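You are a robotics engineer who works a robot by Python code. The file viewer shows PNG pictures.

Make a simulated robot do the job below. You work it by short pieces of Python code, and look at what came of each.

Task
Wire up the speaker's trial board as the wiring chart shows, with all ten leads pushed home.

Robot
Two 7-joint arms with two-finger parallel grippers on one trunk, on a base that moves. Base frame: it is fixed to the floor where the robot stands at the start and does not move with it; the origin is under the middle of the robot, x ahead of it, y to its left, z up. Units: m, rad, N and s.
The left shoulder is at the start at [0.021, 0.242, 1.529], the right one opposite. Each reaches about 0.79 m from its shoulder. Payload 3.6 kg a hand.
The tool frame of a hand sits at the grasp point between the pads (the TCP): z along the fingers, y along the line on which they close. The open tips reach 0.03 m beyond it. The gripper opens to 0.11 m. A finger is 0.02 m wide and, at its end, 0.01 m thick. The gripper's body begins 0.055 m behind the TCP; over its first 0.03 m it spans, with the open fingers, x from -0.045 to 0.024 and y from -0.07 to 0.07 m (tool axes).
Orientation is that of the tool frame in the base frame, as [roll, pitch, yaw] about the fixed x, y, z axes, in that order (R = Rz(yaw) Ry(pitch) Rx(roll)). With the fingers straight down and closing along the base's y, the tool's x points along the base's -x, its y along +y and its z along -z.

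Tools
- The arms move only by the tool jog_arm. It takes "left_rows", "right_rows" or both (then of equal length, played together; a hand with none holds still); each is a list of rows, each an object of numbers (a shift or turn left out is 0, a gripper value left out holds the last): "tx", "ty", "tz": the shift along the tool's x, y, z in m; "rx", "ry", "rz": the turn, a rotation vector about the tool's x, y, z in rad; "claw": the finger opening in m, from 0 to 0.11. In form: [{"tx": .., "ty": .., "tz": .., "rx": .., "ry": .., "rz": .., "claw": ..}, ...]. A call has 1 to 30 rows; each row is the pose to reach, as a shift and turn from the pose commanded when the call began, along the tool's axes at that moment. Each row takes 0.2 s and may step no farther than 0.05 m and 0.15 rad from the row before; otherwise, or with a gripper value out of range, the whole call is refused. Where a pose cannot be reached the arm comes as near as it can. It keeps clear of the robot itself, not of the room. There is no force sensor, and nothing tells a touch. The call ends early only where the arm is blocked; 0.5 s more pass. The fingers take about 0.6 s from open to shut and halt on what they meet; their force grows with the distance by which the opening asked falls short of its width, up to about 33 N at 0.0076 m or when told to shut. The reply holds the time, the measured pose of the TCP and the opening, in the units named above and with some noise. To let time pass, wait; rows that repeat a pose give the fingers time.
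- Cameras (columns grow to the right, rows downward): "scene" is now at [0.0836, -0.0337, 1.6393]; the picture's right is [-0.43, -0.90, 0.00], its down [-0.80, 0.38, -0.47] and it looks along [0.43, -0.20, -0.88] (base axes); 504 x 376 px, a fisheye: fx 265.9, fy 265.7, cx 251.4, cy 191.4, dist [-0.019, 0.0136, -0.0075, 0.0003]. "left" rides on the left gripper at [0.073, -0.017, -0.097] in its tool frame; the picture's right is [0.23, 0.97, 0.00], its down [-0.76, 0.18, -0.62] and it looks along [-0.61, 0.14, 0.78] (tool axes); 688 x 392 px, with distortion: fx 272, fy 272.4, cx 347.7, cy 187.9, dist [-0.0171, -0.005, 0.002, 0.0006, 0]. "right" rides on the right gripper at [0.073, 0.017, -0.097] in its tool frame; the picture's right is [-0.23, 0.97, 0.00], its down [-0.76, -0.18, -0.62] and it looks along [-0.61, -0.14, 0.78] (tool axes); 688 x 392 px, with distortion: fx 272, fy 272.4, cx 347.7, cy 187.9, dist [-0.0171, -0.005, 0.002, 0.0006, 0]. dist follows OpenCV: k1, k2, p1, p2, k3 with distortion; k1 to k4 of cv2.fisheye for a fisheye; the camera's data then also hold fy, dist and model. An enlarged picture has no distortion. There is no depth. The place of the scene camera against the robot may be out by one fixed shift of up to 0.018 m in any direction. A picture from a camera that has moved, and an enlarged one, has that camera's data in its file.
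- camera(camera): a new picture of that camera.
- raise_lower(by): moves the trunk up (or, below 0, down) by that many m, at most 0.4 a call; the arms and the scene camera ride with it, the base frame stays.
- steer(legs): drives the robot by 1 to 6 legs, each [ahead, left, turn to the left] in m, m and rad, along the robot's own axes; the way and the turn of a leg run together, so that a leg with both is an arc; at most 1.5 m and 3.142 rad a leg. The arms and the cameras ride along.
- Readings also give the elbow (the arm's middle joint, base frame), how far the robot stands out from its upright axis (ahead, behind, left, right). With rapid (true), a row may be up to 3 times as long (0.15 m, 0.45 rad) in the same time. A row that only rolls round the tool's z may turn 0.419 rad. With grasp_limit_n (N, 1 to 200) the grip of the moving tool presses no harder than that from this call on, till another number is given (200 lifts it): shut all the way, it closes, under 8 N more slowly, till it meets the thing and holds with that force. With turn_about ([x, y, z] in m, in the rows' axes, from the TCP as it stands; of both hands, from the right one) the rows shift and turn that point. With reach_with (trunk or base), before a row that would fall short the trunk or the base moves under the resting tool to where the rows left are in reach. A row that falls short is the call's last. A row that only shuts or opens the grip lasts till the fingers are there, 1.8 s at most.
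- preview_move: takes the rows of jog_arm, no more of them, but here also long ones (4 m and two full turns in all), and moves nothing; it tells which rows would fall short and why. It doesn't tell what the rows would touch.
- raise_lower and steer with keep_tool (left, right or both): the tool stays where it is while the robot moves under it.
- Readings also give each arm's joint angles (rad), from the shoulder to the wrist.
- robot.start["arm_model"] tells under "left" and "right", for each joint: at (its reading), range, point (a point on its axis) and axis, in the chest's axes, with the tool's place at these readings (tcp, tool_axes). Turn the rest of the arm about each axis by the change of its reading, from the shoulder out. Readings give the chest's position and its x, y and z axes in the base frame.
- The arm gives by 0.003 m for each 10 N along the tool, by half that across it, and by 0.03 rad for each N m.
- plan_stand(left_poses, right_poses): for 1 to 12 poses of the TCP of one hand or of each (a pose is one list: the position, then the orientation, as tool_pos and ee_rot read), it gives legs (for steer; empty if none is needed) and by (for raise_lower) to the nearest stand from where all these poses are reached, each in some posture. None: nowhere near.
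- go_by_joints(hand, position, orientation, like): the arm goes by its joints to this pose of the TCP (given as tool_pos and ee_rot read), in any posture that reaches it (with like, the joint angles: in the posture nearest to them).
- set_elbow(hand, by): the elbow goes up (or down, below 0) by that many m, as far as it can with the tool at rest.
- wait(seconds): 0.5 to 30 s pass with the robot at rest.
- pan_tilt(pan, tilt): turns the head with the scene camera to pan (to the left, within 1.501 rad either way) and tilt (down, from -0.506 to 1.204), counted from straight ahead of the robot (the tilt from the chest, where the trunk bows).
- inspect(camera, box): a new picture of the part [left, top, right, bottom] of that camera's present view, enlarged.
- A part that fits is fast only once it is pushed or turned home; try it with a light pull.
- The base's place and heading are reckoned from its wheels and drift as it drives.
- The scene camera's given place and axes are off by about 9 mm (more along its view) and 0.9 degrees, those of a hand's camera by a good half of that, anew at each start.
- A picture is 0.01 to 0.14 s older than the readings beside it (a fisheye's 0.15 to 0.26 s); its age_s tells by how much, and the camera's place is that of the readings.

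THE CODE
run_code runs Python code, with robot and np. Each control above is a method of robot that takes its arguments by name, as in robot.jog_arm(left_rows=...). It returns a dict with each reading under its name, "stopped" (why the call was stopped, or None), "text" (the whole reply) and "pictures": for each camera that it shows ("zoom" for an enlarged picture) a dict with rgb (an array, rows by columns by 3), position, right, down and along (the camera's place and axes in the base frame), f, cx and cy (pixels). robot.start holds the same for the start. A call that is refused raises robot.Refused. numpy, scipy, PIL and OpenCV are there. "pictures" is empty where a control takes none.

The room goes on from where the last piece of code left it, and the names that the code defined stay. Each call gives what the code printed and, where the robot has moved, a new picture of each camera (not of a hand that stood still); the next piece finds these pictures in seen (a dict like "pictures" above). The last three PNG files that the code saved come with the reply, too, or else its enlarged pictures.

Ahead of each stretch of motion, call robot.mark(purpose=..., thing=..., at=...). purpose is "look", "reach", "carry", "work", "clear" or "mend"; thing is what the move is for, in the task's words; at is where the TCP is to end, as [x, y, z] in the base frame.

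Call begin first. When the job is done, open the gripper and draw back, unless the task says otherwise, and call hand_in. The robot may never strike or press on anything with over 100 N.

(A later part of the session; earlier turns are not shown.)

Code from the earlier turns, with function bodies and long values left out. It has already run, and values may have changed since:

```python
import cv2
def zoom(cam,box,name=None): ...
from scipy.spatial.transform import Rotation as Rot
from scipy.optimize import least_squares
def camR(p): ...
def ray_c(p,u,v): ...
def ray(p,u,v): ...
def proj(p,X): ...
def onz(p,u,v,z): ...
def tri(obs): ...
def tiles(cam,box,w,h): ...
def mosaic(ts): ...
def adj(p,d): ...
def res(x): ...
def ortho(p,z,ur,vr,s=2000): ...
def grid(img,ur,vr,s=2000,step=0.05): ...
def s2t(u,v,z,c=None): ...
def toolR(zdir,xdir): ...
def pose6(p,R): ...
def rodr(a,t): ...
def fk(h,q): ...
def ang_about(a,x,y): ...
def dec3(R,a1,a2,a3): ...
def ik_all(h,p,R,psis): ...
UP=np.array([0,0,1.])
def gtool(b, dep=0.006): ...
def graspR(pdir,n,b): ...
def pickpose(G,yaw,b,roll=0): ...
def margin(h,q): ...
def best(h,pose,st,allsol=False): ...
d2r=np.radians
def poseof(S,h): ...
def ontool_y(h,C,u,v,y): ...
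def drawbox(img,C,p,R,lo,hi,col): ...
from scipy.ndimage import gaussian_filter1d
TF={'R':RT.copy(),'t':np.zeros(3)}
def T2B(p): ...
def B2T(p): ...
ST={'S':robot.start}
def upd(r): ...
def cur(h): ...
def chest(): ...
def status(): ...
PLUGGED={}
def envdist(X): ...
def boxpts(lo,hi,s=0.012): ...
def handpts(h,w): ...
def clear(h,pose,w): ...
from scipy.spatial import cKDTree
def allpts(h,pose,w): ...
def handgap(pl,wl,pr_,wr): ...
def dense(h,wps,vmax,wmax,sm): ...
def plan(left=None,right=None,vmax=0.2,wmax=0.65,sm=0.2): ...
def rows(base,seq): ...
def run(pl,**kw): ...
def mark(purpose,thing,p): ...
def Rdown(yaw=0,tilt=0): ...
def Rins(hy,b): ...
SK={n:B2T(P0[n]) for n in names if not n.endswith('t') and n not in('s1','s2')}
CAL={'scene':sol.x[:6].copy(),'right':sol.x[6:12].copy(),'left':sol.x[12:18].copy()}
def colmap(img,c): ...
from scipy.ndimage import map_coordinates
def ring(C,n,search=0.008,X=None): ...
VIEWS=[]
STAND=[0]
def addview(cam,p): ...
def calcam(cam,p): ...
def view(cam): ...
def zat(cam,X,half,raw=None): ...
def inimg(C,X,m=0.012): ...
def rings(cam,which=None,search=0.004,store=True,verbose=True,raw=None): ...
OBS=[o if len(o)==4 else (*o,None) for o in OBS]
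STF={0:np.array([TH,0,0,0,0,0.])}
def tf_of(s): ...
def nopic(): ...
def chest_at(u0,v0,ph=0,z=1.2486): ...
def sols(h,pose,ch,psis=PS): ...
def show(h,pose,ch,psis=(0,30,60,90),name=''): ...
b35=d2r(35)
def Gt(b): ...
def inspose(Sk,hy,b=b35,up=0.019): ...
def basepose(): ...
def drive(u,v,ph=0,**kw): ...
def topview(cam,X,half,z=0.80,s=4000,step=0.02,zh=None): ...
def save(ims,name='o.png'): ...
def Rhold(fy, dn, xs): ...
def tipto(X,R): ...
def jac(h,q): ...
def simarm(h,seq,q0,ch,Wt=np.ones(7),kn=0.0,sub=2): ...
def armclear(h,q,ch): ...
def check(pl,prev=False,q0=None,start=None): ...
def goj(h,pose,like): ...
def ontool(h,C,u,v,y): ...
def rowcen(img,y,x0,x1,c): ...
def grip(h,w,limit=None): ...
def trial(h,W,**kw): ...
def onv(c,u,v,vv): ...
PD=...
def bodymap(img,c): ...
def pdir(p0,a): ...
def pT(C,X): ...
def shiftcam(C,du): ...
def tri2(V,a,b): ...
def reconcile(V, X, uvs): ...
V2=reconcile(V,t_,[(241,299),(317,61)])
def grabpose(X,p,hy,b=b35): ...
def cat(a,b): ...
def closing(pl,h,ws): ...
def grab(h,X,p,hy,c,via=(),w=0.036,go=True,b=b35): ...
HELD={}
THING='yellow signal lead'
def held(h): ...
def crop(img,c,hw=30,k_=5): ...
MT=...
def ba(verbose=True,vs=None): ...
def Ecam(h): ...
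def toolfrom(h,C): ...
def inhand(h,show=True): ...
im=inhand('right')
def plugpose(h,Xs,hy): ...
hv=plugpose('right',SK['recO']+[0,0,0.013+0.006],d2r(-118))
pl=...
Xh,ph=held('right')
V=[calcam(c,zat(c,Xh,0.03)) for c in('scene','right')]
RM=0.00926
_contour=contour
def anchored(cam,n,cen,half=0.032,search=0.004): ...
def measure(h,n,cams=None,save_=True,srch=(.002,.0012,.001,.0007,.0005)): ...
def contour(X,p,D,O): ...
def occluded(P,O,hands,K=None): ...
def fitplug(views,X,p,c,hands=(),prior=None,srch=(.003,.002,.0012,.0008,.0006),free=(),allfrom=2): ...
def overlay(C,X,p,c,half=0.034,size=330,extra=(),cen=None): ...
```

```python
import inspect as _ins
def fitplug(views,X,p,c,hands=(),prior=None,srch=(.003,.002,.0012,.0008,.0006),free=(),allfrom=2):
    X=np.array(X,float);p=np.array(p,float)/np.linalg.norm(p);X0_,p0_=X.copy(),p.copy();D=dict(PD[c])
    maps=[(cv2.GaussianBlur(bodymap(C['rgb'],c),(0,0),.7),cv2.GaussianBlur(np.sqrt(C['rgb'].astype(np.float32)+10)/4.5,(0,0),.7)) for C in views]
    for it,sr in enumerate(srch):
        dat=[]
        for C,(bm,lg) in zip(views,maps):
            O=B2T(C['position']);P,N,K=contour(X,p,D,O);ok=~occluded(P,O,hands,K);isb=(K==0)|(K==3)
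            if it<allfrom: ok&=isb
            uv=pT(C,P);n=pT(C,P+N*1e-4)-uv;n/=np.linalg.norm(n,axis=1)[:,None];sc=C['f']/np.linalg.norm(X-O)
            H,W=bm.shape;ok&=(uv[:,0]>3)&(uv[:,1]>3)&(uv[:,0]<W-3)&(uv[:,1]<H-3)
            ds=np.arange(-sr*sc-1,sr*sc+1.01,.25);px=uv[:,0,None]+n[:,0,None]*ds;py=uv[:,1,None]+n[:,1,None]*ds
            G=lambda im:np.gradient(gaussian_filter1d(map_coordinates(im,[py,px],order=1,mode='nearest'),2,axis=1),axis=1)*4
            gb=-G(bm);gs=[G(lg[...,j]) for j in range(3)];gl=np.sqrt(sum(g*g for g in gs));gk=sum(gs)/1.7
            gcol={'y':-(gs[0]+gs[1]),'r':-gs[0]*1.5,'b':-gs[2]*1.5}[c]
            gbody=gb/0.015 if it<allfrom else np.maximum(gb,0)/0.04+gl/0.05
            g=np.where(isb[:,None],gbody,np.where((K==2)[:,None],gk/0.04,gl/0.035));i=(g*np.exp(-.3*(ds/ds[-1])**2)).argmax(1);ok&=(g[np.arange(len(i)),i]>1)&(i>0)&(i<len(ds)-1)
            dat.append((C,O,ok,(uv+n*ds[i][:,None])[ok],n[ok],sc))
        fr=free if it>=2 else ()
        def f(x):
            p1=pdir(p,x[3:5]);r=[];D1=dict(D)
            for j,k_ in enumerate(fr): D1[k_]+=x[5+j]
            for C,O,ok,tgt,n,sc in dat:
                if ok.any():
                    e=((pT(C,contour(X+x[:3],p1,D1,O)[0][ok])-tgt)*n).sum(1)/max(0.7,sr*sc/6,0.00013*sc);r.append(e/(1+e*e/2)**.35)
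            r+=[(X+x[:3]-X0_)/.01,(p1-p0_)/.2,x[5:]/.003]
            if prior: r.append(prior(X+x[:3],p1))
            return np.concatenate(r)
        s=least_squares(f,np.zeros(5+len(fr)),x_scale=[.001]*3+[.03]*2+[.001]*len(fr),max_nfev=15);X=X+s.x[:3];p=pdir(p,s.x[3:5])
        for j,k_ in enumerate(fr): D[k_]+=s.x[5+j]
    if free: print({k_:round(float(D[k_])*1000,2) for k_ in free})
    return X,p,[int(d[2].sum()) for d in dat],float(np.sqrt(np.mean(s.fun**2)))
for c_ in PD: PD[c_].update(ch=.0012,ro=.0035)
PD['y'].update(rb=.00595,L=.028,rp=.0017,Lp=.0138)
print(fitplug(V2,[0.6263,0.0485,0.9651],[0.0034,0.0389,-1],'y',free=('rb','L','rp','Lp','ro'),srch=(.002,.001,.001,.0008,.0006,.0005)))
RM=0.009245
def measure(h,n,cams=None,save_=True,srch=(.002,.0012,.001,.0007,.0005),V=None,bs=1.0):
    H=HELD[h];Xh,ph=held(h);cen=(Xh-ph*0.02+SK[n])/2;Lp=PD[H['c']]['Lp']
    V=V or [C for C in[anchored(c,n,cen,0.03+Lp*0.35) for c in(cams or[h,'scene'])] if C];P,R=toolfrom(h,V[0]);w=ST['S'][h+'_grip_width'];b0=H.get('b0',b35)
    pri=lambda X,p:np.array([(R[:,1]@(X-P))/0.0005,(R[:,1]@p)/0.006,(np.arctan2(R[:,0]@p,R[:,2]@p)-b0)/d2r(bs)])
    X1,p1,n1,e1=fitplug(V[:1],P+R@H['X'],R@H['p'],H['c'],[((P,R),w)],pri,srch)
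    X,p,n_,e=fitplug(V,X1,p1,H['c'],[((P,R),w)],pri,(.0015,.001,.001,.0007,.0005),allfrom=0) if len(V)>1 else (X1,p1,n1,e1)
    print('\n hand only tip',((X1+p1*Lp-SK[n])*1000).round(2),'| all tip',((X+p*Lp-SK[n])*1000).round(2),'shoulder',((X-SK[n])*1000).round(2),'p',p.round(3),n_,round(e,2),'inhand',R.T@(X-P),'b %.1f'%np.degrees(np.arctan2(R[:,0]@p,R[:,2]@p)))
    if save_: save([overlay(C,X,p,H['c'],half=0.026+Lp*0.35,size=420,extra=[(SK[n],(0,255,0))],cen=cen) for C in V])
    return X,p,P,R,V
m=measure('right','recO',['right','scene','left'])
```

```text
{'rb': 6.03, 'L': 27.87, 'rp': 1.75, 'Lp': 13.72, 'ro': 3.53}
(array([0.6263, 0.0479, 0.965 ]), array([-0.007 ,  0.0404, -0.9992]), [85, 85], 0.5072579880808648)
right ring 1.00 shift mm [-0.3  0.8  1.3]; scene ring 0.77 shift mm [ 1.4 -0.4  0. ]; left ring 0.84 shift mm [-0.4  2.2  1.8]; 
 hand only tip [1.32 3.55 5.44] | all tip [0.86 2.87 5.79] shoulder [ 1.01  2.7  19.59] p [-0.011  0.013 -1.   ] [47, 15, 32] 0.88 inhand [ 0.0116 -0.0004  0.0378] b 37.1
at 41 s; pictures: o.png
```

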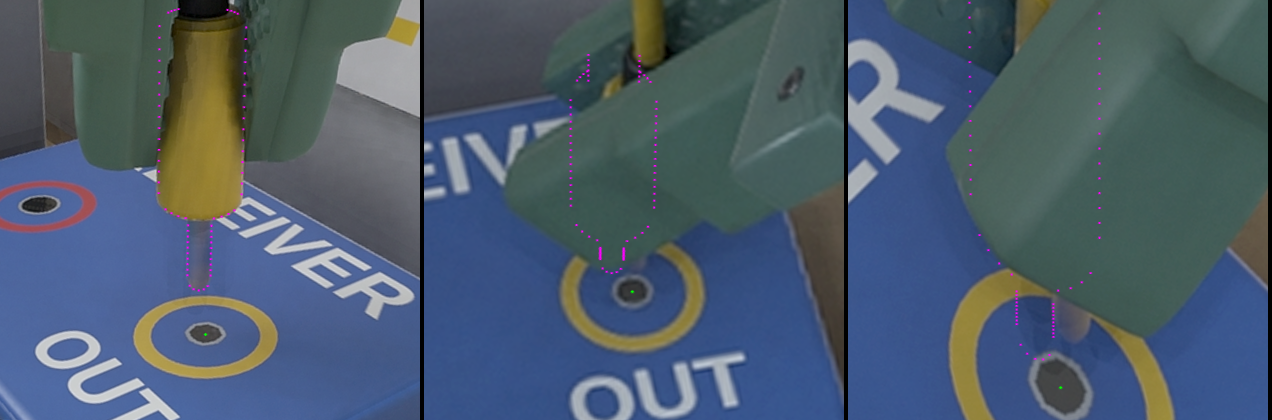

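```python
def measure(h,n,cams=None,save_=True,V=None,dr=0.,db=0.,sr=.0012):
    H=HELD[h];Xh,ph=held(h);cen=(Xh-ph*0.02+SK[n])/2;Lp=PD[H['c']]['Lp']
    V=V or [C for C in[anchored(c,n,cen,0.03+Lp*0.35) for c in(cams or[h,'scene'])] if C];P,R=toolfrom(h,V[0]);w=ST['S'][h+'_grip_width']
    b0=np.arctan2(H['p'][0],H['p'][2])+d2r(db);O=B2T(V[0]['position']);Xi=P+R@H['X'];r0=np.linalg.norm(Xi-O)+dr/1000;Xi=O+(Xi-O)/np.linalg.norm(Xi-O)*r0
    pri=lambda a,b:lambda X,p:np.array([(R[:,1]@(X-P))/0.0007,(R[:,1]@p)/0.008,(np.arctan2(R[:,0]@p,R[:,2]@p)-b0)/d2r(b),(np.linalg.norm(X-O)-r0)/a])
    X1,p1,n1,e1=fitplug(V[:1],Xi,R@[np.sin(b0),0,np.cos(b0)],H['c'],[((P,R),w)],pri(.00005,.1),(.002,.0012,.001,.0007,.0005))
    X,p,n_,e=fitplug(V,X1,p1,H['c'],[((P,R),w)],pri(.001,1.),(sr,.001,.0007,.0005),allfrom=0) if len(V)>1 else (X1,p1,n1,e1)
    print('\n hand only tip',((X1+p1*Lp-SK[n])*1000).round(2),'| all tip',((X+p*Lp-SK[n])*1000).round(2),'shoulder',((X-SK[n])*1000).round(2),'p',p.round(3),n_,round(e,2),'inhand',R.T@(X-P),'b %.1f'%np.degrees(np.arctan2(R[:,0]@p,R[:,2]@p)))
    if save_: save([overlay(C,X,p,H['c'],half=0.026+Lp*0.35,size=420,extra=[(SK[n],(0,255,0))],cen=cen) for C in V])
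    return X,p,P,R,V
HELD['right'].update(X=np.array([0.0123,0,0.0352]),p=np.array([np.sin(d2r(36)),0,np.cos(d2r(36))]))
m=measure('right','recO',V=m[4][:2],save_=False);m=measure('right','recO',['right','scene','left'])
```

```text
hand only tip [-0.37  1.17  7.06] | all tip [-1.25 -0.06  7.93] shoulder [-1.37 -0.56 21.72] p [ 0.009  0.036 -0.999] [46, 22] 0.58 inhand [0.0134 0.0002 0.0337] b 35.3
right ring 1.00 shift mm [-0.3  0.8  1.3]; scene ring 0.77 shift mm [ 1.4 -0.4  0. ]; left ring 0.85 shift mm [-0.5  2.3  1.9]; 
 hand only tip [-0.37  1.17  7.05] | all tip [-1.17  0.02  7.84] shoulder [-1.28 -0.46 21.63] p [ 0.008  0.035 -0.999] [46, 23, 22] 0.74 inhand [0.0134 0.0002 0.0338] b 35.4
at 41 s; pictures: o.png
```

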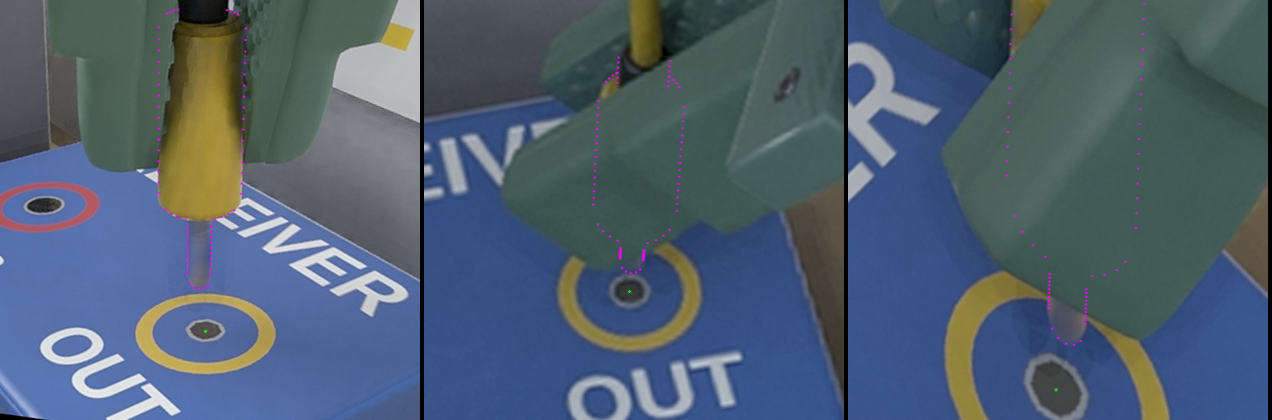

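```python
def keep(h,m):
    X,p,P,R,V=m;HELD[h]['X']=R.T@(X-P);HELD[h]['p']=R.T@p
def tiprows(h,n,m,zs,straight=True,off=(0,0)):
    """rows that put the tip on the socket's axis at heights zs"""
    X,p,P,R,V=m;tip=X+p*PD[HELD[h]['c']]['Lp'];Q=Rot.from_rotvec(np.cross(p,-UP)*straight).as_matrix()
    return rows((P,R),[(SK[n]+[off[0],off[1],z]+Q@(P-tip),Q@R,0.0) for z in zs])
keep('right',m)
mark('carry',THING+' to RECEIVER OUT',cur('right')[0]-[0,0,0.006])
upd(robot.jog_arm(right_rows=tiprows('right','recO',m,[0.005,0.002])))
m=measure('right','recO',['right','scene','left'])
```

```text
right ring 0.93 shift mm [0.  1.9 0.2]; scene ring 0.72 shift mm [ 1.2 -0.1  0. ]; left ring 0.64 shift mm [-0.3  2.2  1.7]; 
 hand only tip [0.11 0.02 1.16] | all tip [0.55 0.67 0.71] shoulder [ 0.47  0.62 14.51] p [ 0.006  0.004 -1.   ] [48, 19, 17] 0.84 inhand [0.013  0.0001 0.0346] b 35.3
at 42 s; pictures: scene, right, o.png
```

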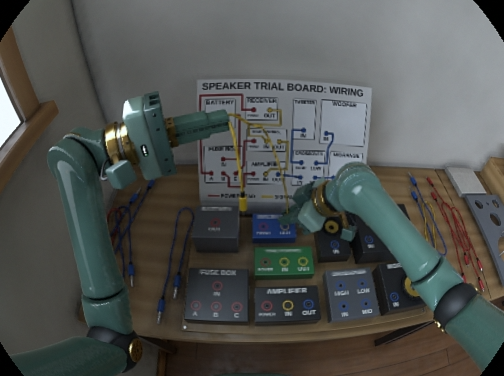

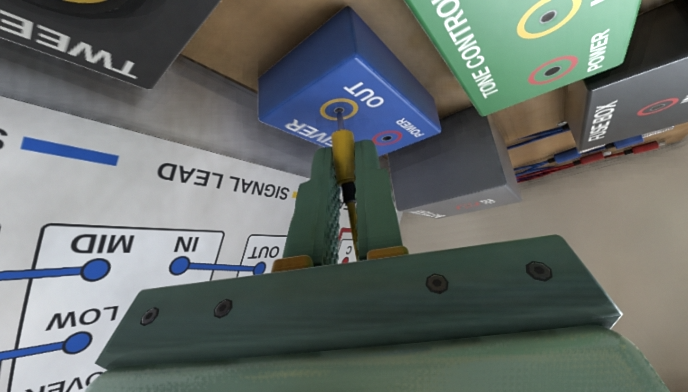

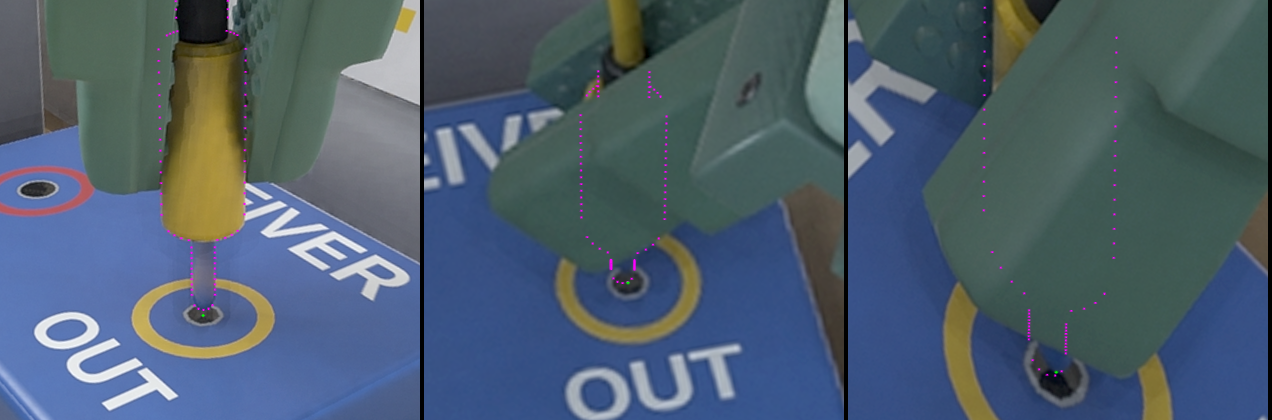

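```python
def heldm(h,n,C=None):
    """plug pose from the hand camera alone, with the known in-hand pose"""
    H=HELD[h];Xh,ph=held(h);C=C or anchored(h,n,(Xh-ph*0.02+SK[n])/2,0.03+PD[H['c']]['Lp']*0.35);P,R=toolfrom(h,C);return P+R@H['X'],R@H['p'],P,R,[C]
m=heldm('right','recO',m[4][0]);print((m[0]-SK['recO'])*1000,m[1])
mark('work',THING+' into RECEIVER OUT',cur('right')[0]-[0,0,0.016]);p0=cur('right')[0]
upd(robot.jog_arm(right_rows=tiprows('right','recO',m,[-0.001,-0.004,-0.008,-0.012,-0.015,-0.016],False,(-0.0001,-0.0002))))
print('moved',(cur('right')[0]-p0)*1000)
def seat(h,n,show=True):
    m=heldm(h,n);X,p,P,R,V=m;c=HELD[h]['c'];C=V[0];O=B2T(C['position'])
    print('\n shoulder if not slipped',((X-SK[n])*1000).round(2),'p',p.round(3),'w',ST['S'][h+'_grip_width'])
    im=[overlay(C,X,p,c,half=0.024,size=400,cen=SK[n]+[0,0,0.014]),overlay(C,SK[n],-UP,c,half=0.012,size=400,cen=SK[n]+[0,0,0.002])]
    if show: save(im)
    return m
m=seat('right','recO')
```

```text
[ 0.0503 -0.028  14.9366] [ 0.0062  0.0011 -1.    ]
moved [ -1.9163  -0.5797 -14.4997]
right ring 0.73 shift mm [0.2 0.4 0.8]; 
 shoulder if not slipped [0.03 0.07 1.57] p [ 0.009  0.005 -1.   ] w 0.0106
at 43 s; pictures: scene, right, o.png
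```

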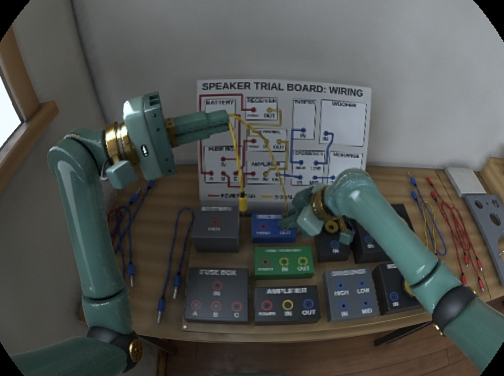

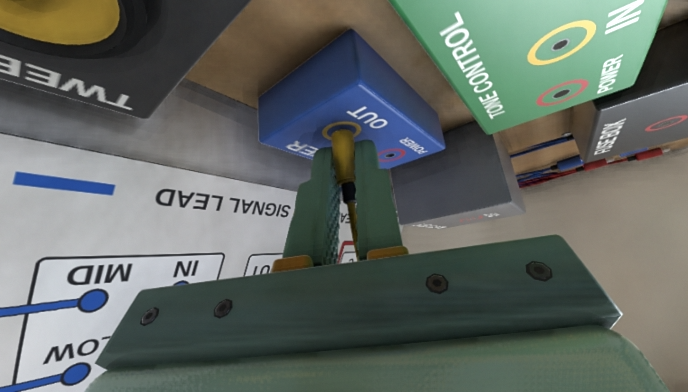

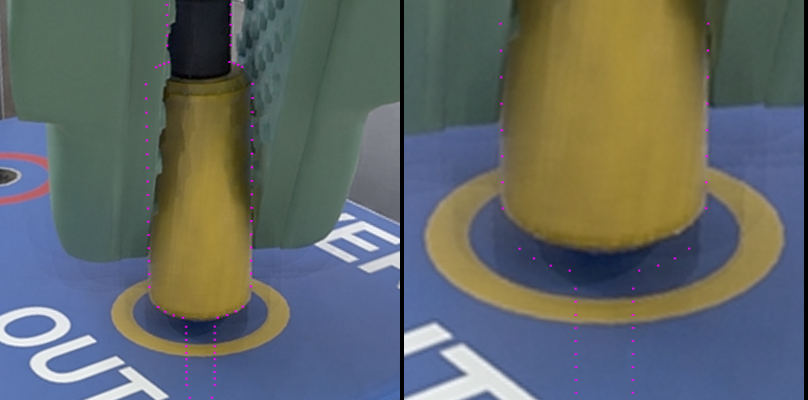

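```python
def vmove(h,dzs,claw=0.0):
    R=cur(h)[1];return upd(robot.jog_arm(**{h+'_rows':[dict(zip(('tx','ty','tz'),map(float,R.T@[0,0,d])),claw=claw) for d in dzs]}))
p0=cur('right')[0];vmove('right',[-0.0015,-0.003]);print('moved',(cur('right')[0]-p0)*1000)
m=seat('right','recO')
```

```text
moved [ 0.7723  1.5916 -1.1002]
right ring 0.72 shift mm [ 0.  -0.2  0.9]; 
 shoulder if not slipped [-0.03 -0.07 -0.23] p [ 0.008  0.005 -1.   ] w 0.0106
at 44 s; pictures: scene, o.png
```

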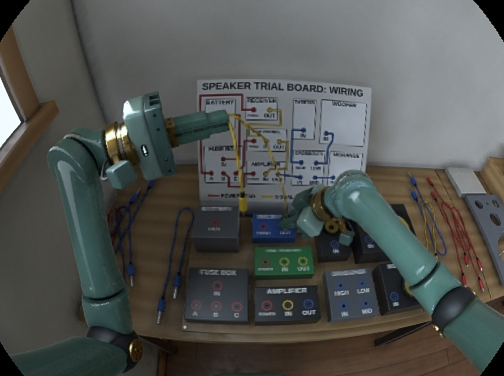

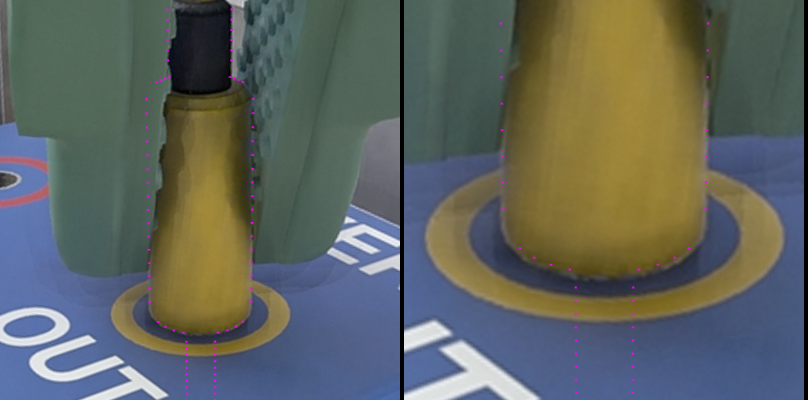

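```python
vmove('right',[0.004,0.0065])
m=seat('right','recO')
```

```text
right ring 0.72 shift mm [-1.3  0.4  0.2]; 
 shoulder if not slipped [ 0.03  0.09 -0.31] p [ 0.007 -0.    -1.   ] w 0.0106
at 45 s; pictures: scene, o.png
```

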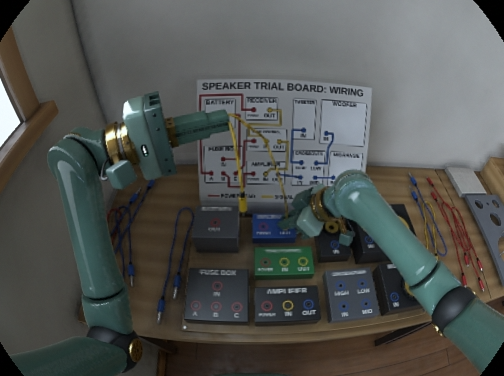

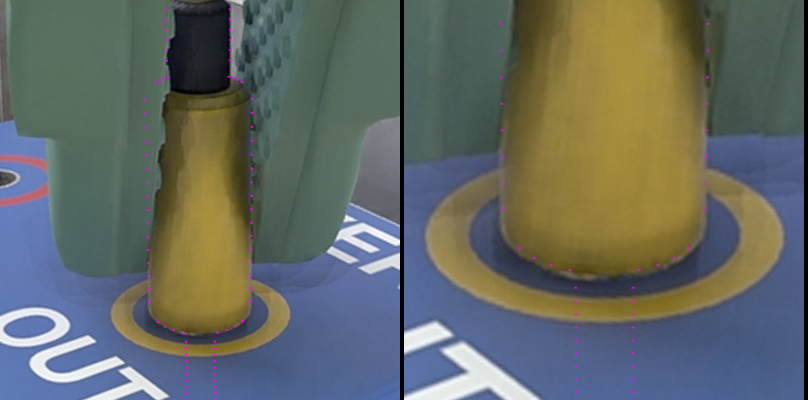

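```python
PLUGGED['recO']=SK['recO'].copy()
def blobs(C,X,c,thr=None):
    sc=C['f']/np.linalg.norm(X-B2T(C['position']));bm=cv2.GaussianBlur(bodymap(C['rgb'],c),(0,0),1);mk=(bm>(thr or {'y':.16,'r':.2,'b':.13}[c])).astype(np.uint8)
    r=max(2,int(PD[c]['rb']*sc*0.62));K=cv2.getStructuringElement(cv2.MORPH_ELLIPSE,(2*r+1,2*r+1));mk=cv2.morphologyEx(cv2.morphologyEx(mk,cv2.MORPH_CLOSE,np.ones((3,3),np.uint8)),cv2.MORPH_OPEN,K)
    n,lab,st,ce=cv2.connectedComponentsWithStats(mk);A=2*PD[c]['rb']*PD[c]['L']*sc*sc
    return [ce[i] for i in range(1,n) if 0.3*A<st[i,4]<2.2*A]
def findplug(X,c,cams,half=0.06,uv=None,free=(),p0=-UP,show=True):
    X=np.array(X,float)
    if uv is None:
        V=[calcam(k_,zat(k_,X,half)) for k_ in cams];B=[blobs(C,X,c) for C in V];cand=[]
        for a in B[0]:
            for b in B[1]: Y,e=tri2(V,a,b);cand.append((e/0.002+np.linalg.norm(Y-X)/0.03,Y,a,b,e))
        if not cand: print('not found',B);save([C['rgb'] for C in V]);ST['V']=V;return None
        _,Y,a,b,e=min(cand,key=lambda x:x[0])
    else: V=ST['V'];a,b=uv;Y,e=tri2(V,a,b)
    ST['V']=V;sh=[np.array(q)-pT(C,Y)[0] for C,q in zip(V,(a,b))];W=[]
    for k_,C,s in zip(cams,V,sh):
        C2=calcam(k_,zat(k_,Y,0.04));W.append(shiftcam(C2,s*C2['f']/C['f']))
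    Xs,p,n,r=fitplug(W,Y+np.array(p0)*PD[c]['L']/2,p0,c,free=free,srch=(.004,.003,.002,.0012,.0008,.0006));print('plug',Xs,p.round(3),n,round(r,2),'ray gap',round(e*2000,1),'mm')
    if show: save([overlay(C,Xs,p,c,half=0.03+PD[c]['Lp']*.35,size=300) for C in W])
    ST['W']=W;return Xs,p
f2=findplug([0.575,0.09,1.04],'y',['scene','left'])
```

```text
not found [[array([217.6827, 250.8356])], []]
at 45 s; pictures: o.png
```

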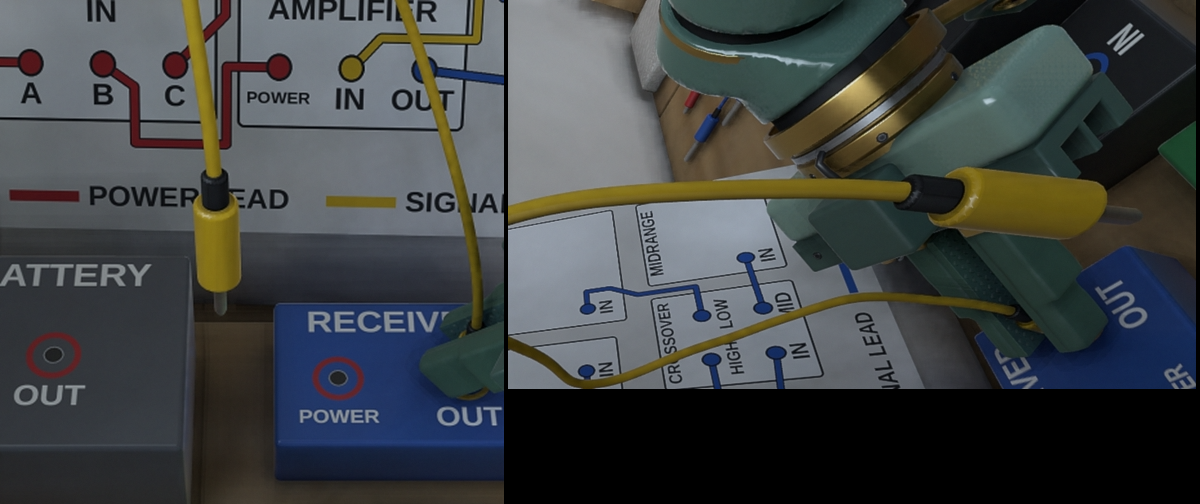

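```python
def blobs(C,X,c,thr=None):
    v=T2B(X)-C['position'];d=np.linalg.norm(v);ca=v@C['along']/d;sc=C['f']/d/ca;bm=cv2.GaussianBlur(bodymap(C['rgb'],c),(0,0),1);mk=(bm>(thr or {'y':.16,'r':.2,'b':.13}[c])).astype(np.uint8)
    r=max(2,int(PD[c]['rb']*sc*0.58));K=cv2.getStructuringElement(cv2.MORPH_ELLIPSE,(2*r+1,2*r+1));mk=cv2.morphologyEx(cv2.morphologyEx(mk,cv2.MORPH_CLOSE,np.ones((3,3),np.uint8)),cv2.MORPH_OPEN,K)
    n,lab,st,ce=cv2.connectedComponentsWithStats(mk);A=2*PD[c]['rb']*PD[c]['L']*sc*sc/ca
    return [ce[i] for i in range(1,n) if 0.25*A<st[i,4]<2.5*A]
f2=findplug([0.575,0.09,1.04],'y',['scene','left'])
P,R=cur('right')
def release(h,w=0.03,back=0.045,upx=0.0):
    P,R=cur(h);return [(P,R,w,0.6),(P-R[:,2]*back*np.array([1,1,0.8])+[0,0,upx],R,w)]
grab('right',*f2,d2r(-118),'y',via=release('right')+[(np.array([0.56,-0.03,0.99]),R,0.036)],go=False)
```

```text
plug [0.5684 0.0996 1.0358] [-0.134 -0.018 -0.991] [85, 75] 0.73 ray gap 0.6 mm
right 19 rows tip:-0.005/plug_recO@1 finger:-0.003/plug_recO@1 body:0.051/plug_recO@1 cam:0.045/tw@0 wrist:0.099/tw@1 | arm (0.088, 'midc') margin 0.31 j4 err 0.0000 q [ 1.06  0.33 -0.92  2.02  1.74 -1.97  0.94] E [ 0.46 -0.24  1.09]
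gap between arms 0.036
at 45 s; pictures: o.png
```

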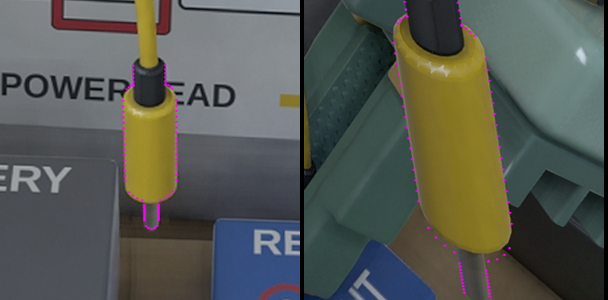

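```python
def letgo(h,w=0.03):
    mark('clear',THING,cur(h)[0]);grip(h,w);HELD.pop(h,None)
def away(h,back=0.045):
    P,R=cur(h);return [(P-R[:,2]*back*np.array([1,1,0.8]),R,None,0.7)]
letgo('right')
grab('right',*f2,d2r(-118),'y',via=away('right')+[(np.array([0.56,-0.03,0.99]),cur('right')[1],0.036)])
def inhand(h,cams=('scene',),show=True):
    H=HELD[h];Xh,ph=held(h);C=calcam(h,zat(h,Xh-ph*0.004,0.034+PD[H['c']]['Lp']*.3));P,R=toolfrom(h,C);w=ST['S'][h+'_grip_width'];O=B2T(C['position']);Xi=P+R@H['X'];r0=np.linalg.norm(Xi-O);b0=np.arctan2(H['p'][0],H['p'][2])
    pri=lambda X,p:np.array([(R[:,1]@(X-P))/0.0007,(R[:,1]@p)/0.008,(np.arctan2(R[:,0]@p,R[:,2]@p)-b0)/d2r(.1),(np.linalg.norm(X-O)-r0)/.00005])
    X,p,n,e=fitplug([C],Xi,R@H['p'],H['c'],[((P,R),w)],pri);H['X'],H['p']=R.T@(X-P),R.T@p
    print('in hand',H['X'],H['p'].round(3),n,round(e,2));ims=[overlay(C,X,p,H['c'],size=300)]+[overlay(calcam(c,zat(c,X,0.035)),X,p,H['c'],size=300) for c in cams]
    if show: save(ims)
inhand('right')
```

```text
right width 0.0305 t 45.5
right 17 rows tip:0.003/plug_recO@2 finger:0.006/plug_recO@1 body:0.054/plug_recO@0 cam:0.048/tw@0 wrist:0.102/tw@0 | arm (0.089, 'midc') margin 0.31 j4 err 0.0000 q [ 1.06  0.33 -0.92  2.01  1.74 -1.96  0.94] E [ 0.46 -0.24  1.09]
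gap between arms 0.036
right end err mm [ 1.3 -0.7 -0.8] deg [ 0.15 -0.07  0.07] w 0.01
in hand [0.0124 0.0002 0.0355] [0.573 0.001 0.819] [49] 0.67
at 50 s; pictures: scene, right, o.png
```

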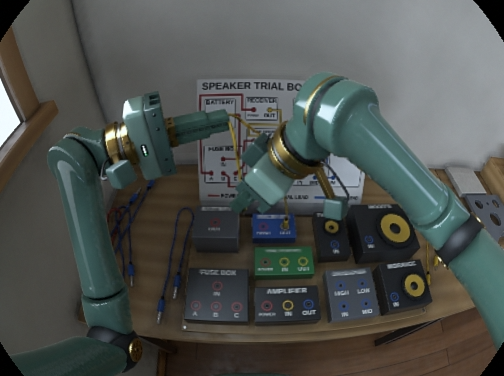

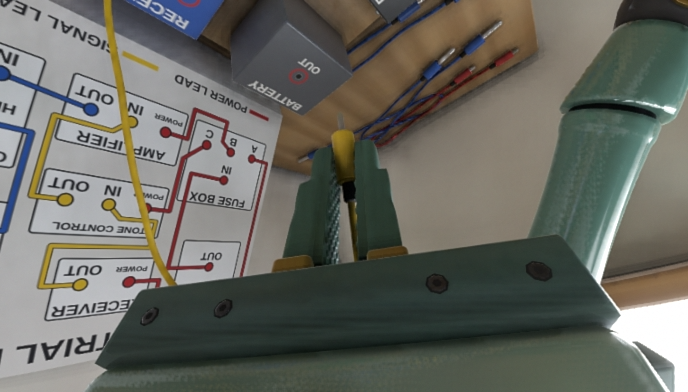

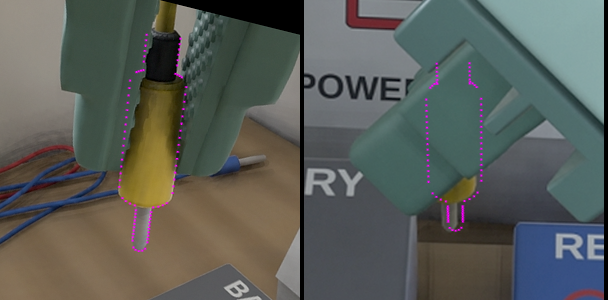

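```python
d=np.array([0.045,-0.175,-0.06]);PL,RL=cur('left');PR,RR=cur('right')
pl=plan(left=[(PL+d,RL,0)],right=[(PR+d,RR,0)],vmax=0.15);check(pl)
mark('carry',THING+' to TONE CONTROL IN',PR+d);run(pl)
letgo('left',0.02)
PL,RL=cur('left')
park=(np.array([0.56,0.23,0.99]),Rdown(d2r(-32),d2r(5)))
pl=plan(left=[(PL-RL[:,2]*0.07,RL,0.02),(np.array([0.58,0.2,1.06]),Rhold(d2r(-80),d2r(45),-1),0.02),(*park,0.02)]);check(pl)
mark('clear',THING,park[0]);run(pl);status()
```

```text
left 11 rows tip:0.168/chart@10 finger:0.170/chart@10 body:0.141/chart@9 cam:0.235/bat@10 wrist:0.107/sill@0 | arm (0.101, 'fuse') margin 0.00 j2 err 0.0000 q [ 0.47 -0.4  -0.18  1.66  1.35 -1.36  0.96] E [0.33 0.2  0.99]
right 11 rows tip:0.125/plug_recO@7 finger:0.142/woo@10 body:0.156/chart@10 cam:0.157/wooc@10 wrist:0.208/wooc@10 | arm (0.142, 'midc') margin 0.48 j4 err 0.0000 q [ 0.76  0.7  -0.6   1.94  1.84 -1.84  0.36] E [ 0.38 -0.35  1.07]
gap between arms 0.038
left end err mm [-0.7 -0.7  3.1] deg [ 0.04 -0.11  0.  ] w 0.0038
right end err mm [-0.1 -0.1  0. ] deg [-0. -0.  0.] w 0.0101
left width 0.0198 t 52.6
left 21 rows tip:0.084/bat@20 finger:0.105/bat@20 body:0.143/chart@0 cam:0.206/sill@15 wrist:0.106/sill@9 | arm (-0.027, 'lwall') margin 0.23 j2 err 0.0000 q [ 0.99  0.61 -0.99  2.05  1.96 -2.36  1.49] E [0.42 0.48 1.09]
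gap between arms 0.035
STOPPED: stopped in row 11 (left hand): the arm was blocked; the commanded pose is now the measured one
t: 55.3
left_tool_pos: [0.6105, -0.0149, 1.0692]
left_ee_rot: [-2.166, 0.017, 3.063]
left_grip_width: 0.0198
left_joint angles: [0.618, 0.503, -0.415, 2.054, 1.815, -1.635, 1.559]
left_elbow: [0.4764, 0.3392, 1.0178]
right_tool_pos: [0.5616, -0.2604, 1.0128]
right_ee_rot: [3.013, 0.531, -2.42]
right_grip_width: 0.0101
right_joint angles: [0.764, 0.698, -0.595, 1.936, 1.841, -1.848, 0.36]
right_elbow: [0.2608, -0.4419, 1.0645]
left joints allow a turn about the tool's z of: [4.712, -1.571]
trunk travel left (down, up): [-0.362, 0.401]
robot x, y, heading: [0.1627, 0.0369, -0.291]
stands out: [0.518, 0.304, 0.453, 0.508]
chest position: [0.1954, 0.0228, 1.2486]
chest axes: [[0.9536, -0.2846, -0.0979], [0.2861, 0.9582, 0.0009], [0.0936, -0.0289, 0.9952]]
head pan, tilt: [0.0, 0.85]
stopped in row 11 (left hand): the arm was blocked; the commanded pose is now the measured one
left end err mm [ 30.7 -67.4  79.1] deg [-55.48  13.46  37.78] w 0.0198
t 55.3 chest [0.1825 0.0786 1.2485] ypr [0.2 5.6 0. ] out [0.518, 0.304, 0.453, 0.508]
left [0.5907 0.1626 1.0691] z [ 0.186 -0.807 -0.561] x [-0.977 -0.213 -0.017] w 0.0198 q [ 0.62  0.5  -0.42  2.05  1.82 -1.64  1.56] E [0.36  0.463 1.018]
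right [ 0.6149 -0.0865  1.0127] z [ 0.156  0.494 -0.855] x [-0.455 -0.733 -0.506] w 0.0101 q [ 0.76  0.7  -0.6   1.94  1.84 -1.85  0.36] E [ 0.38  -0.347  1.064]
at 55 s; pictures: scene, right, left
```

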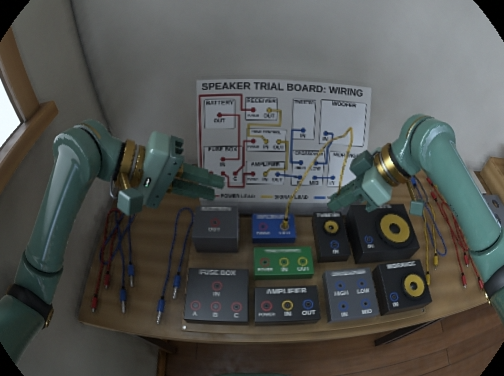

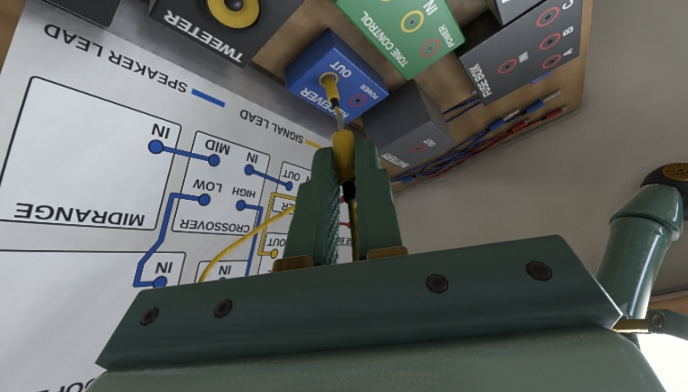

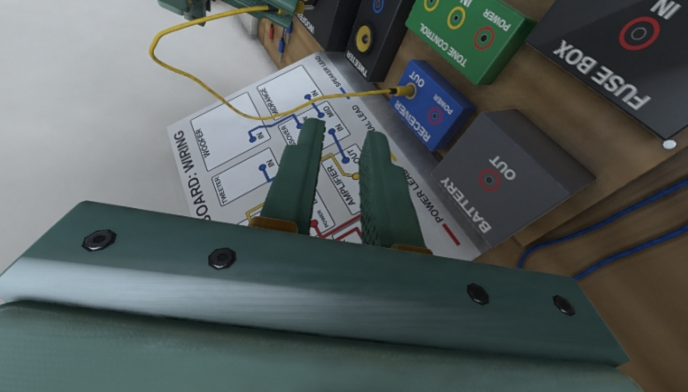

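```python
def check(pl,q0=None,armmin=0.025,gapmin=0.015,tipmin=-0.0015,ignore=()):
    n=len(next(iter(pl.values())));ch=chest();arm={};ok=True;saved={k_:PLUGGED.pop(k_) for k_ in ignore if k_ in PLUGGED}
    try:
        for h,seq in pl.items():
            worst={}
            for i,(p,R,w) in enumerate(seq):
                for k_,v in clear(h,(p,R),max(w,0.012 if h in HELD else 0.004)).items():
                    if k_ not in worst or v[0]<worst[k_][0]: worst[k_]=(round(v[0],3),v[1],i)
            sm=simarm(h,seq,(q0 or {}).get(h,ST['S'][h+'_joint angles']),ch);ac=[armclear(h,s[0],ch) for s in sm];arm[h]=ac;mg=np.array([margin(h,s[0]) for s in sm]);am=min(a[:2] for a in ac);err=max(s[2] for s in sm)
            good=am[0]>=armmin and err<0.002 and worst['tip'][0]>=tipmin and worst['finger'][0]>=0.002 and all(worst[k_][0]>=0.008 for k_ in('body','cam','wrist'));ok&=good
            print(h,'OK' if good else 'BAD',n,'rows',' '.join('%s:%.3f/%s@%d'%(k_,*v) for k_,v in worst.items() if v[0]<0.04),'| arm',am,'margin %.2f j%d'%(mg.min(),mg.min(0).argmin()+1),'err %.4f'%err,'q',sm[-1][0].round(2),'E',sm[-1][1].round(2))
    finally: PLUGGED.update(saved)
    g=lambda h,i:(pl[h][i][:2],pl[h][i][2]) if h in pl else (cur(h),ST['S'][h+'_grip_width']);gaps=[]
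    for i in list(range(0,n,2))+[n-1]:
        H={h:allpts(h,*g(h,i)) for h in('left','right')};d=cKDTree(H['left']).query(H['right'])[0].min()
        for h,o in(('left','right'),('right','left')):
            a=arm[h][i] if h in arm else armclear(h,np.array(ST['S'][h+'_joint angles']),ch);d=min(d,(cKDTree(H[o]).query(a[2])[0]-a[3]).min())
        gaps.append(d)
    ok&=min(gaps)>=gapmin;print('gap %.3f'%min(gaps));return bool(ok)
class Halt(Exception): pass
def go(pl,purpose,what,ck={},**kw):
    if not check(pl,**ck): raise Halt('check failed, nothing moved')
    h=list(pl)[-1];mark(purpose,what,pl[h][-1][0]);r=run(pl,**kw)
    if r['stopped']: raise Halt('stopped')
    return r
def grab(h,X,p,hy,c,via=(),w=0.036,doit=True,b=b35,ck={},other={}):
    g=grabpose(X,p,hy,b);ap=g[1][:,2]*[1,1,0.4];ap/=np.linalg.norm(ap)
    pl=plan(**other,**{h:list(via)+[(g[0]-ap*0.04,g[1],w),(g[0],g[1],w,0.6)]});pl=closing(pl,h,[0.024,0.014,0.0])
    if not doit: return check(pl,**ck)
    go(pl,'reach',THING,ck,grasp_limit_n=200);P,R=cur(h);HELD[h]=dict(X=(R.T@(X-P)+g[1].T@(X-g[0]))/2*[1,0,1],p=np.array([np.sin(b),0,np.cos(b)]),c=c)
print([(round(s[1]),s[3].round(3)) for s in sols('left',cur('left'),chest(),d2r([-10,0,10,20,30,40])) if s[2][5]<0 and s[2][0]<2])
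mark('mend','left elbow away from the wall',cur('left')[0]);upd(robot.set_elbow(hand='left',by=-0.05));status()
n=max(STF)+1;STF[n]=STF[STAND[0]].copy();STAND[0]=n
rings('scene',['A','C','ampI','xM','bat','tw','toneI']);rings('left',['fI','bat','recP','toneP','toneI']);rings('right',['fI','A','toneP','toneI','recP']);ba();nopic()
```

```text
[(-10, array([0.35 , 0.277, 0.975])), (0, array([0.35 , 0.318, 0.971])), (10, array([0.351, 0.36 , 0.975])), (20, array([0.354, 0.401, 0.986])), (30, array([0.358, 0.439, 1.003])), (40, array([0.363, 0.473, 1.027]))]
t 56.6 chest [0.1833 0.0801 1.2494] ypr [ 0.2  5.6 -0. ] out [0.518, 0.304, 0.307, 0.507]
left [0.5916 0.1639 1.0713] z [ 0.187 -0.808 -0.558] x [-0.977 -0.212 -0.02 ] w 0.0198 q [ 0.51  0.06 -0.06  2.05  1.9  -2.3   1.73] E [0.355 0.34  0.975]
right [ 0.6146 -0.0854  1.0127] z [ 0.153  0.493 -0.856] x [-0.452 -0.735 -0.505] w 0.0101 q [ 0.76  0.7  -0.6   1.94  1.84 -1.85  0.36] E [ 0.38  -0.347  1.064]
scene {'A': (-1.3, 1.8), 'C': (-1.4, 1.5), 'ampI': (-1.6, 1.0), 'xM': (-1.6, 0.4), 'bat': (-1.0, 1.3), 'tw': (-1.2, 0.5), 'toneI': (-1.2, 1.0)}
left {'fI': (1.6, 0.2), 'bat': (0.6, 0.3), 'recP': (0.7, 1.0), 'toneP': (1.4, 0.8), 'toneI': (1.3, 1.0)}
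right {'fI': (-0.3, -0.4), 'A': (-0.2, -0.2), 'toneP': (-0.4, -0.5), 'toneI': (-0.5, -0.5), 'recP': (-0.4, -0.6)}
rms 0.53 fingers 0.28 [0.0098 0.001  0.0302] {'scene': [-4.7, -4.6, 8.1, -2.2, 1.1, -1.3], 'right': [-0.5, -4.4, -3.8, 4.6, 7.9, -11.6], 'left': [3.6, 3.8, 5.8, 4.7, -6.7, -1.7]} stand [-0.2953 -0.0016  0.001  -0.     -0.0001  0.0001]
at 57 s; pictures: scene, n.png
```

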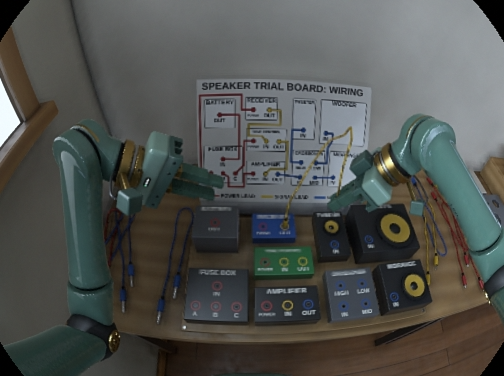

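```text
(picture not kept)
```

```python
def hoverpose(h,n,hy,gap=0.005): return plugpose(h,SK[n]+[0,0,PD[HELD[h]['c']]['Lp']+gap],hy)
hv=hoverpose('right','toneI',d2r(-118))
park=(np.array([0.585,0.235,0.965]),Rdown(d2r(-35),d2r(15)))
pl=plan(left=[(np.array([0.60,0.19,1.0]),Rhold(d2r(-70),d2r(55),-1)@rodr(UP,d2r(25)),0.02),(*park,0.02)],right=[(hv[0]+[0.01,-0.05,0.045],hv[1],0),(hv[0]+[0,0,0.015],hv[1],0),(*hv,0,0.5)],vmax=0.16)
go(pl,'carry',THING+' to TONE CONTROL IN')
m=measure('right','toneI',['right','scene','left'])
```

```text
left OK 14 rows  | arm (0.079, 'sill') margin 0.11 j6 err 0.0000 q [ 0.5   0.24 -0.38  2.05  1.68 -2.76  1.2 ] E [0.35 0.39 0.98]
right OK 14 rows tip:0.025/tone@13 | arm (0.103, 'midc') margin 0.44 j4 err 0.0000 q [ 0.4   0.48 -0.67  2.01  1.2  -1.56  0.22] E [ 0.31 -0.29  0.98]
gap 0.160
left end err mm [-1.5 -1.  -2.2] deg [-0.07  0.03  0.3 ] w 0.0198
right end err mm [ 0.4  1.1 -0.6] deg [0.07 0.19 0.19] w 0.0101
right ring 0.96 shift mm [-0.3  0.4  0.2]; scene ring 0.50 shift mm [ 0.8 -0.4  0. ]; left ring 0.88 shift mm [-0.4  2.   1.8]; 
 hand only tip [-0.54  1.85  4.6 ] | all tip [-0.11  2.48  4.24] shoulder [-0.14  2.37 18.04] p [ 0.002  0.008 -1.   ] [48, 13, 43] 0.69 inhand [0.0123 0.     0.0363] b 34.5
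at 60 s; pictures: scene, right, left, o.png
```

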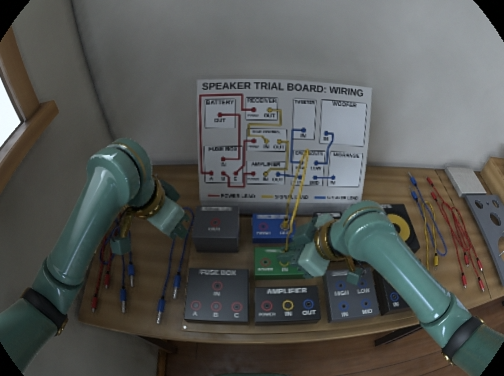

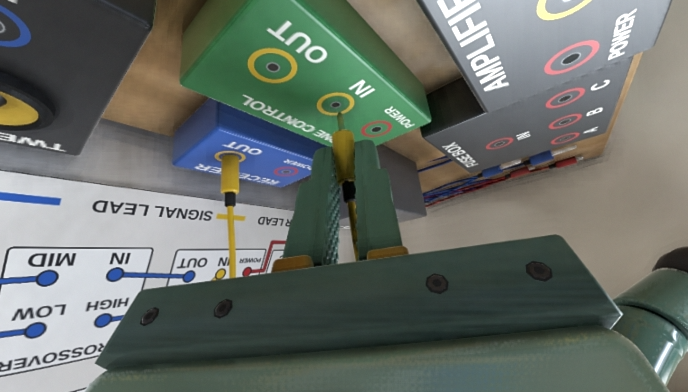

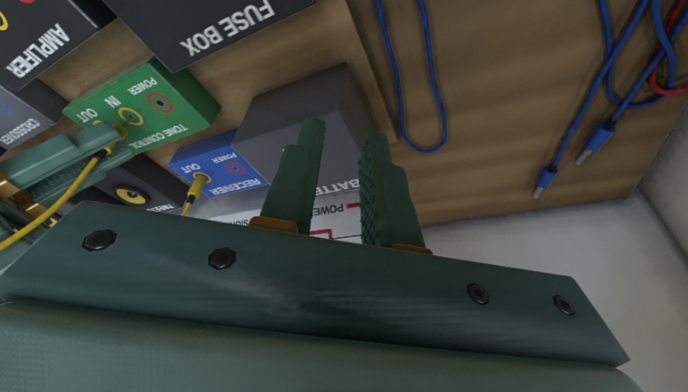

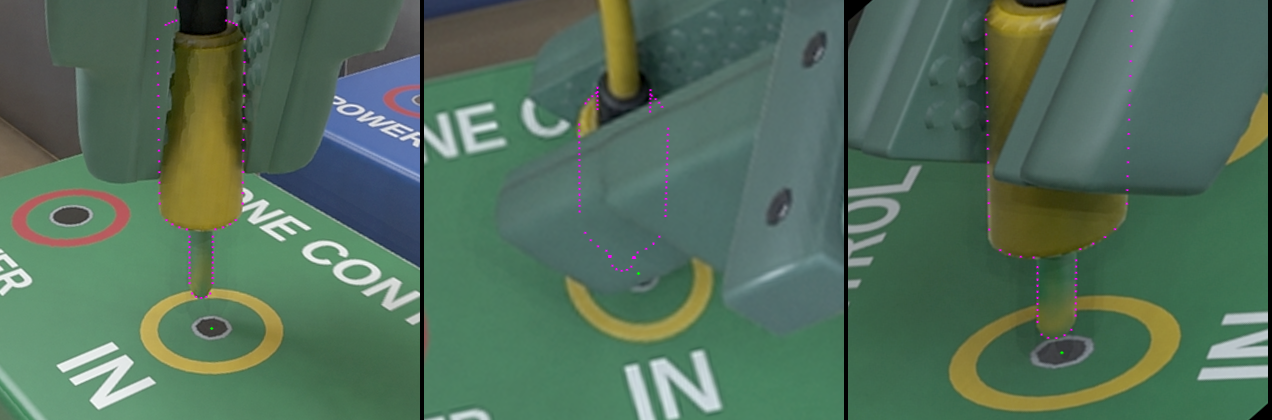

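```python
LBL={'recO':'RECEIVER OUT','recP':'RECEIVER POWER','toneI':'TONE CONTROL IN','toneO':'TONE CONTROL OUT','toneP':'TONE CONTROL POWER','ampP':'AMPLIFIER POWER','ampI':'AMPLIFIER IN','ampO':'AMPLIFIER OUT','A':'FUSE BOX A','B':'FUSE BOX B','C':'FUSE BOX C','fI':'FUSE BOX IN','bat':'BATTERY OUT','xI':'CROSSOVER IN','xM':'CROSSOVER MID','xH':'CROSSOVER HIGH','xL':'CROSSOVER LOW','tw':'TWEETER IN','woo':'WOOFER IN','mid':'MIDRANGE IN'}
def refit(h,n):
    """plug in the hand camera (slip shows), socket-anchored"""
    m=heldm(h,n);X,p,P,R,V=m;O=B2T(V[0]['position']);r0=np.linalg.norm(X-O);c=HELD[h]['c'];b0=np.arctan2(HELD[h]['p'][0],HELD[h]['p'][2])
    pri=lambda X_,p_:np.array([(R[:,1]@(X_-P))/0.0007,(R[:,1]@p_)/0.008,(np.arctan2(R[:,0]@p_,R[:,2]@p_)-b0)/d2r(.1),(np.linalg.norm(X_-O)-r0)/.00005])
    X1,p1,_,_=fitplug(V,X,p,c,[((P,R),ST['S'][h+'_grip_width'])],pri,(.002,.001,.0006),allfrom=9)
    return (X,p,P,R,V),X1
def insert(h,n,m,press=0.005,pull=0.0012,depth=0.004):
    keep(h,m);c=HELD[h]['c'];Lp=PD[c]['Lp'];z0=(m[0]+m[1]*Lp-SK[n])[2]
    mark('work',THING+' into '+LBL[n],cur(h)[0]-[0,0,z0+Lp])
    upd(robot.jog_arm(**{h+'_rows':tiprows(h,n,m,[min(z0,.004),0.0025,0.0005,-depth/2,-depth])}))
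    m,X1=refit(h,n);tip=(m[0]+m[1]*Lp-SK[n]);print('\n entered: tip',(tip*1000).round(2),'slip',((X1-m[0])*1000).round(2))
    if tip[2]>-depth*0.45 or np.linalg.norm(X1-m[0])>0.001:
        save([overlay(m[4][0],m[0],m[1],c,half=0.024,size=420,cen=SK[n]+[0,0,0.014])]);raise Halt('pin not in')
    return home(h,n,m,press,pull)
def home(h,n,m,press=0.005,pull=0.0012):
    c=HELD[h]['c'];gap=(m[0]-SK[n])[2];tot=gap+press;N=max(3,int(np.ceil(tot/0.004)));vmove(h,-tot*np.arange(1,N+1)/N)
    m,X1=refit(h,n);print('\n pressed: shoulder',((m[0]-SK[n])*1000).round(2),'seen',((X1-SK[n])*1000).round(2));ims=[overlay(m[4][0],SK[n],-UP,c,half=0.02,size=300,cen=SK[n]+[0,0,0.01])]
    if (X1-SK[n])[2]>0.0006: save(ims);raise Halt('not home yet')
    up=press+(m[0]-SK[n])[2]+pull;vmove(h,[up*0.6,up])
    m,X1=refit(h,n);print('\n pulled: seen',((X1-SK[n])*1000).round(2));ims.append(overlay(m[4][0],SK[n],-UP,c,half=0.02,size=300,cen=SK[n]+[0,0,0.01]));save(ims)
    if (X1-SK[n])[2]>0.0006: raise Halt('came up on the pull')
    PLUGGED[n]=SK[n].copy();print(n,'HOME')
insert('right','toneI',m)
```

```text
right ring 0.93 shift mm [-0.3 -0.8 -0. ]; 
 entered: tip [ 0.09  0.02 -3.07] slip [-0.03  0.   -0.02]
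right ring 0.73 shift mm [0.2 0.2 0. ]; 
 pressed: shoulder [ 0.14  0.07 -0.39] seen [ 0.17  0.04 -0.41]
right ring 0.73 shift mm [ 0.1 -0.2 -0.2]; 
 pulled: seen [ 0.12 -0.03 -0.43]
toneI HOME
at 64 s; pictures: scene, right, o.png
```

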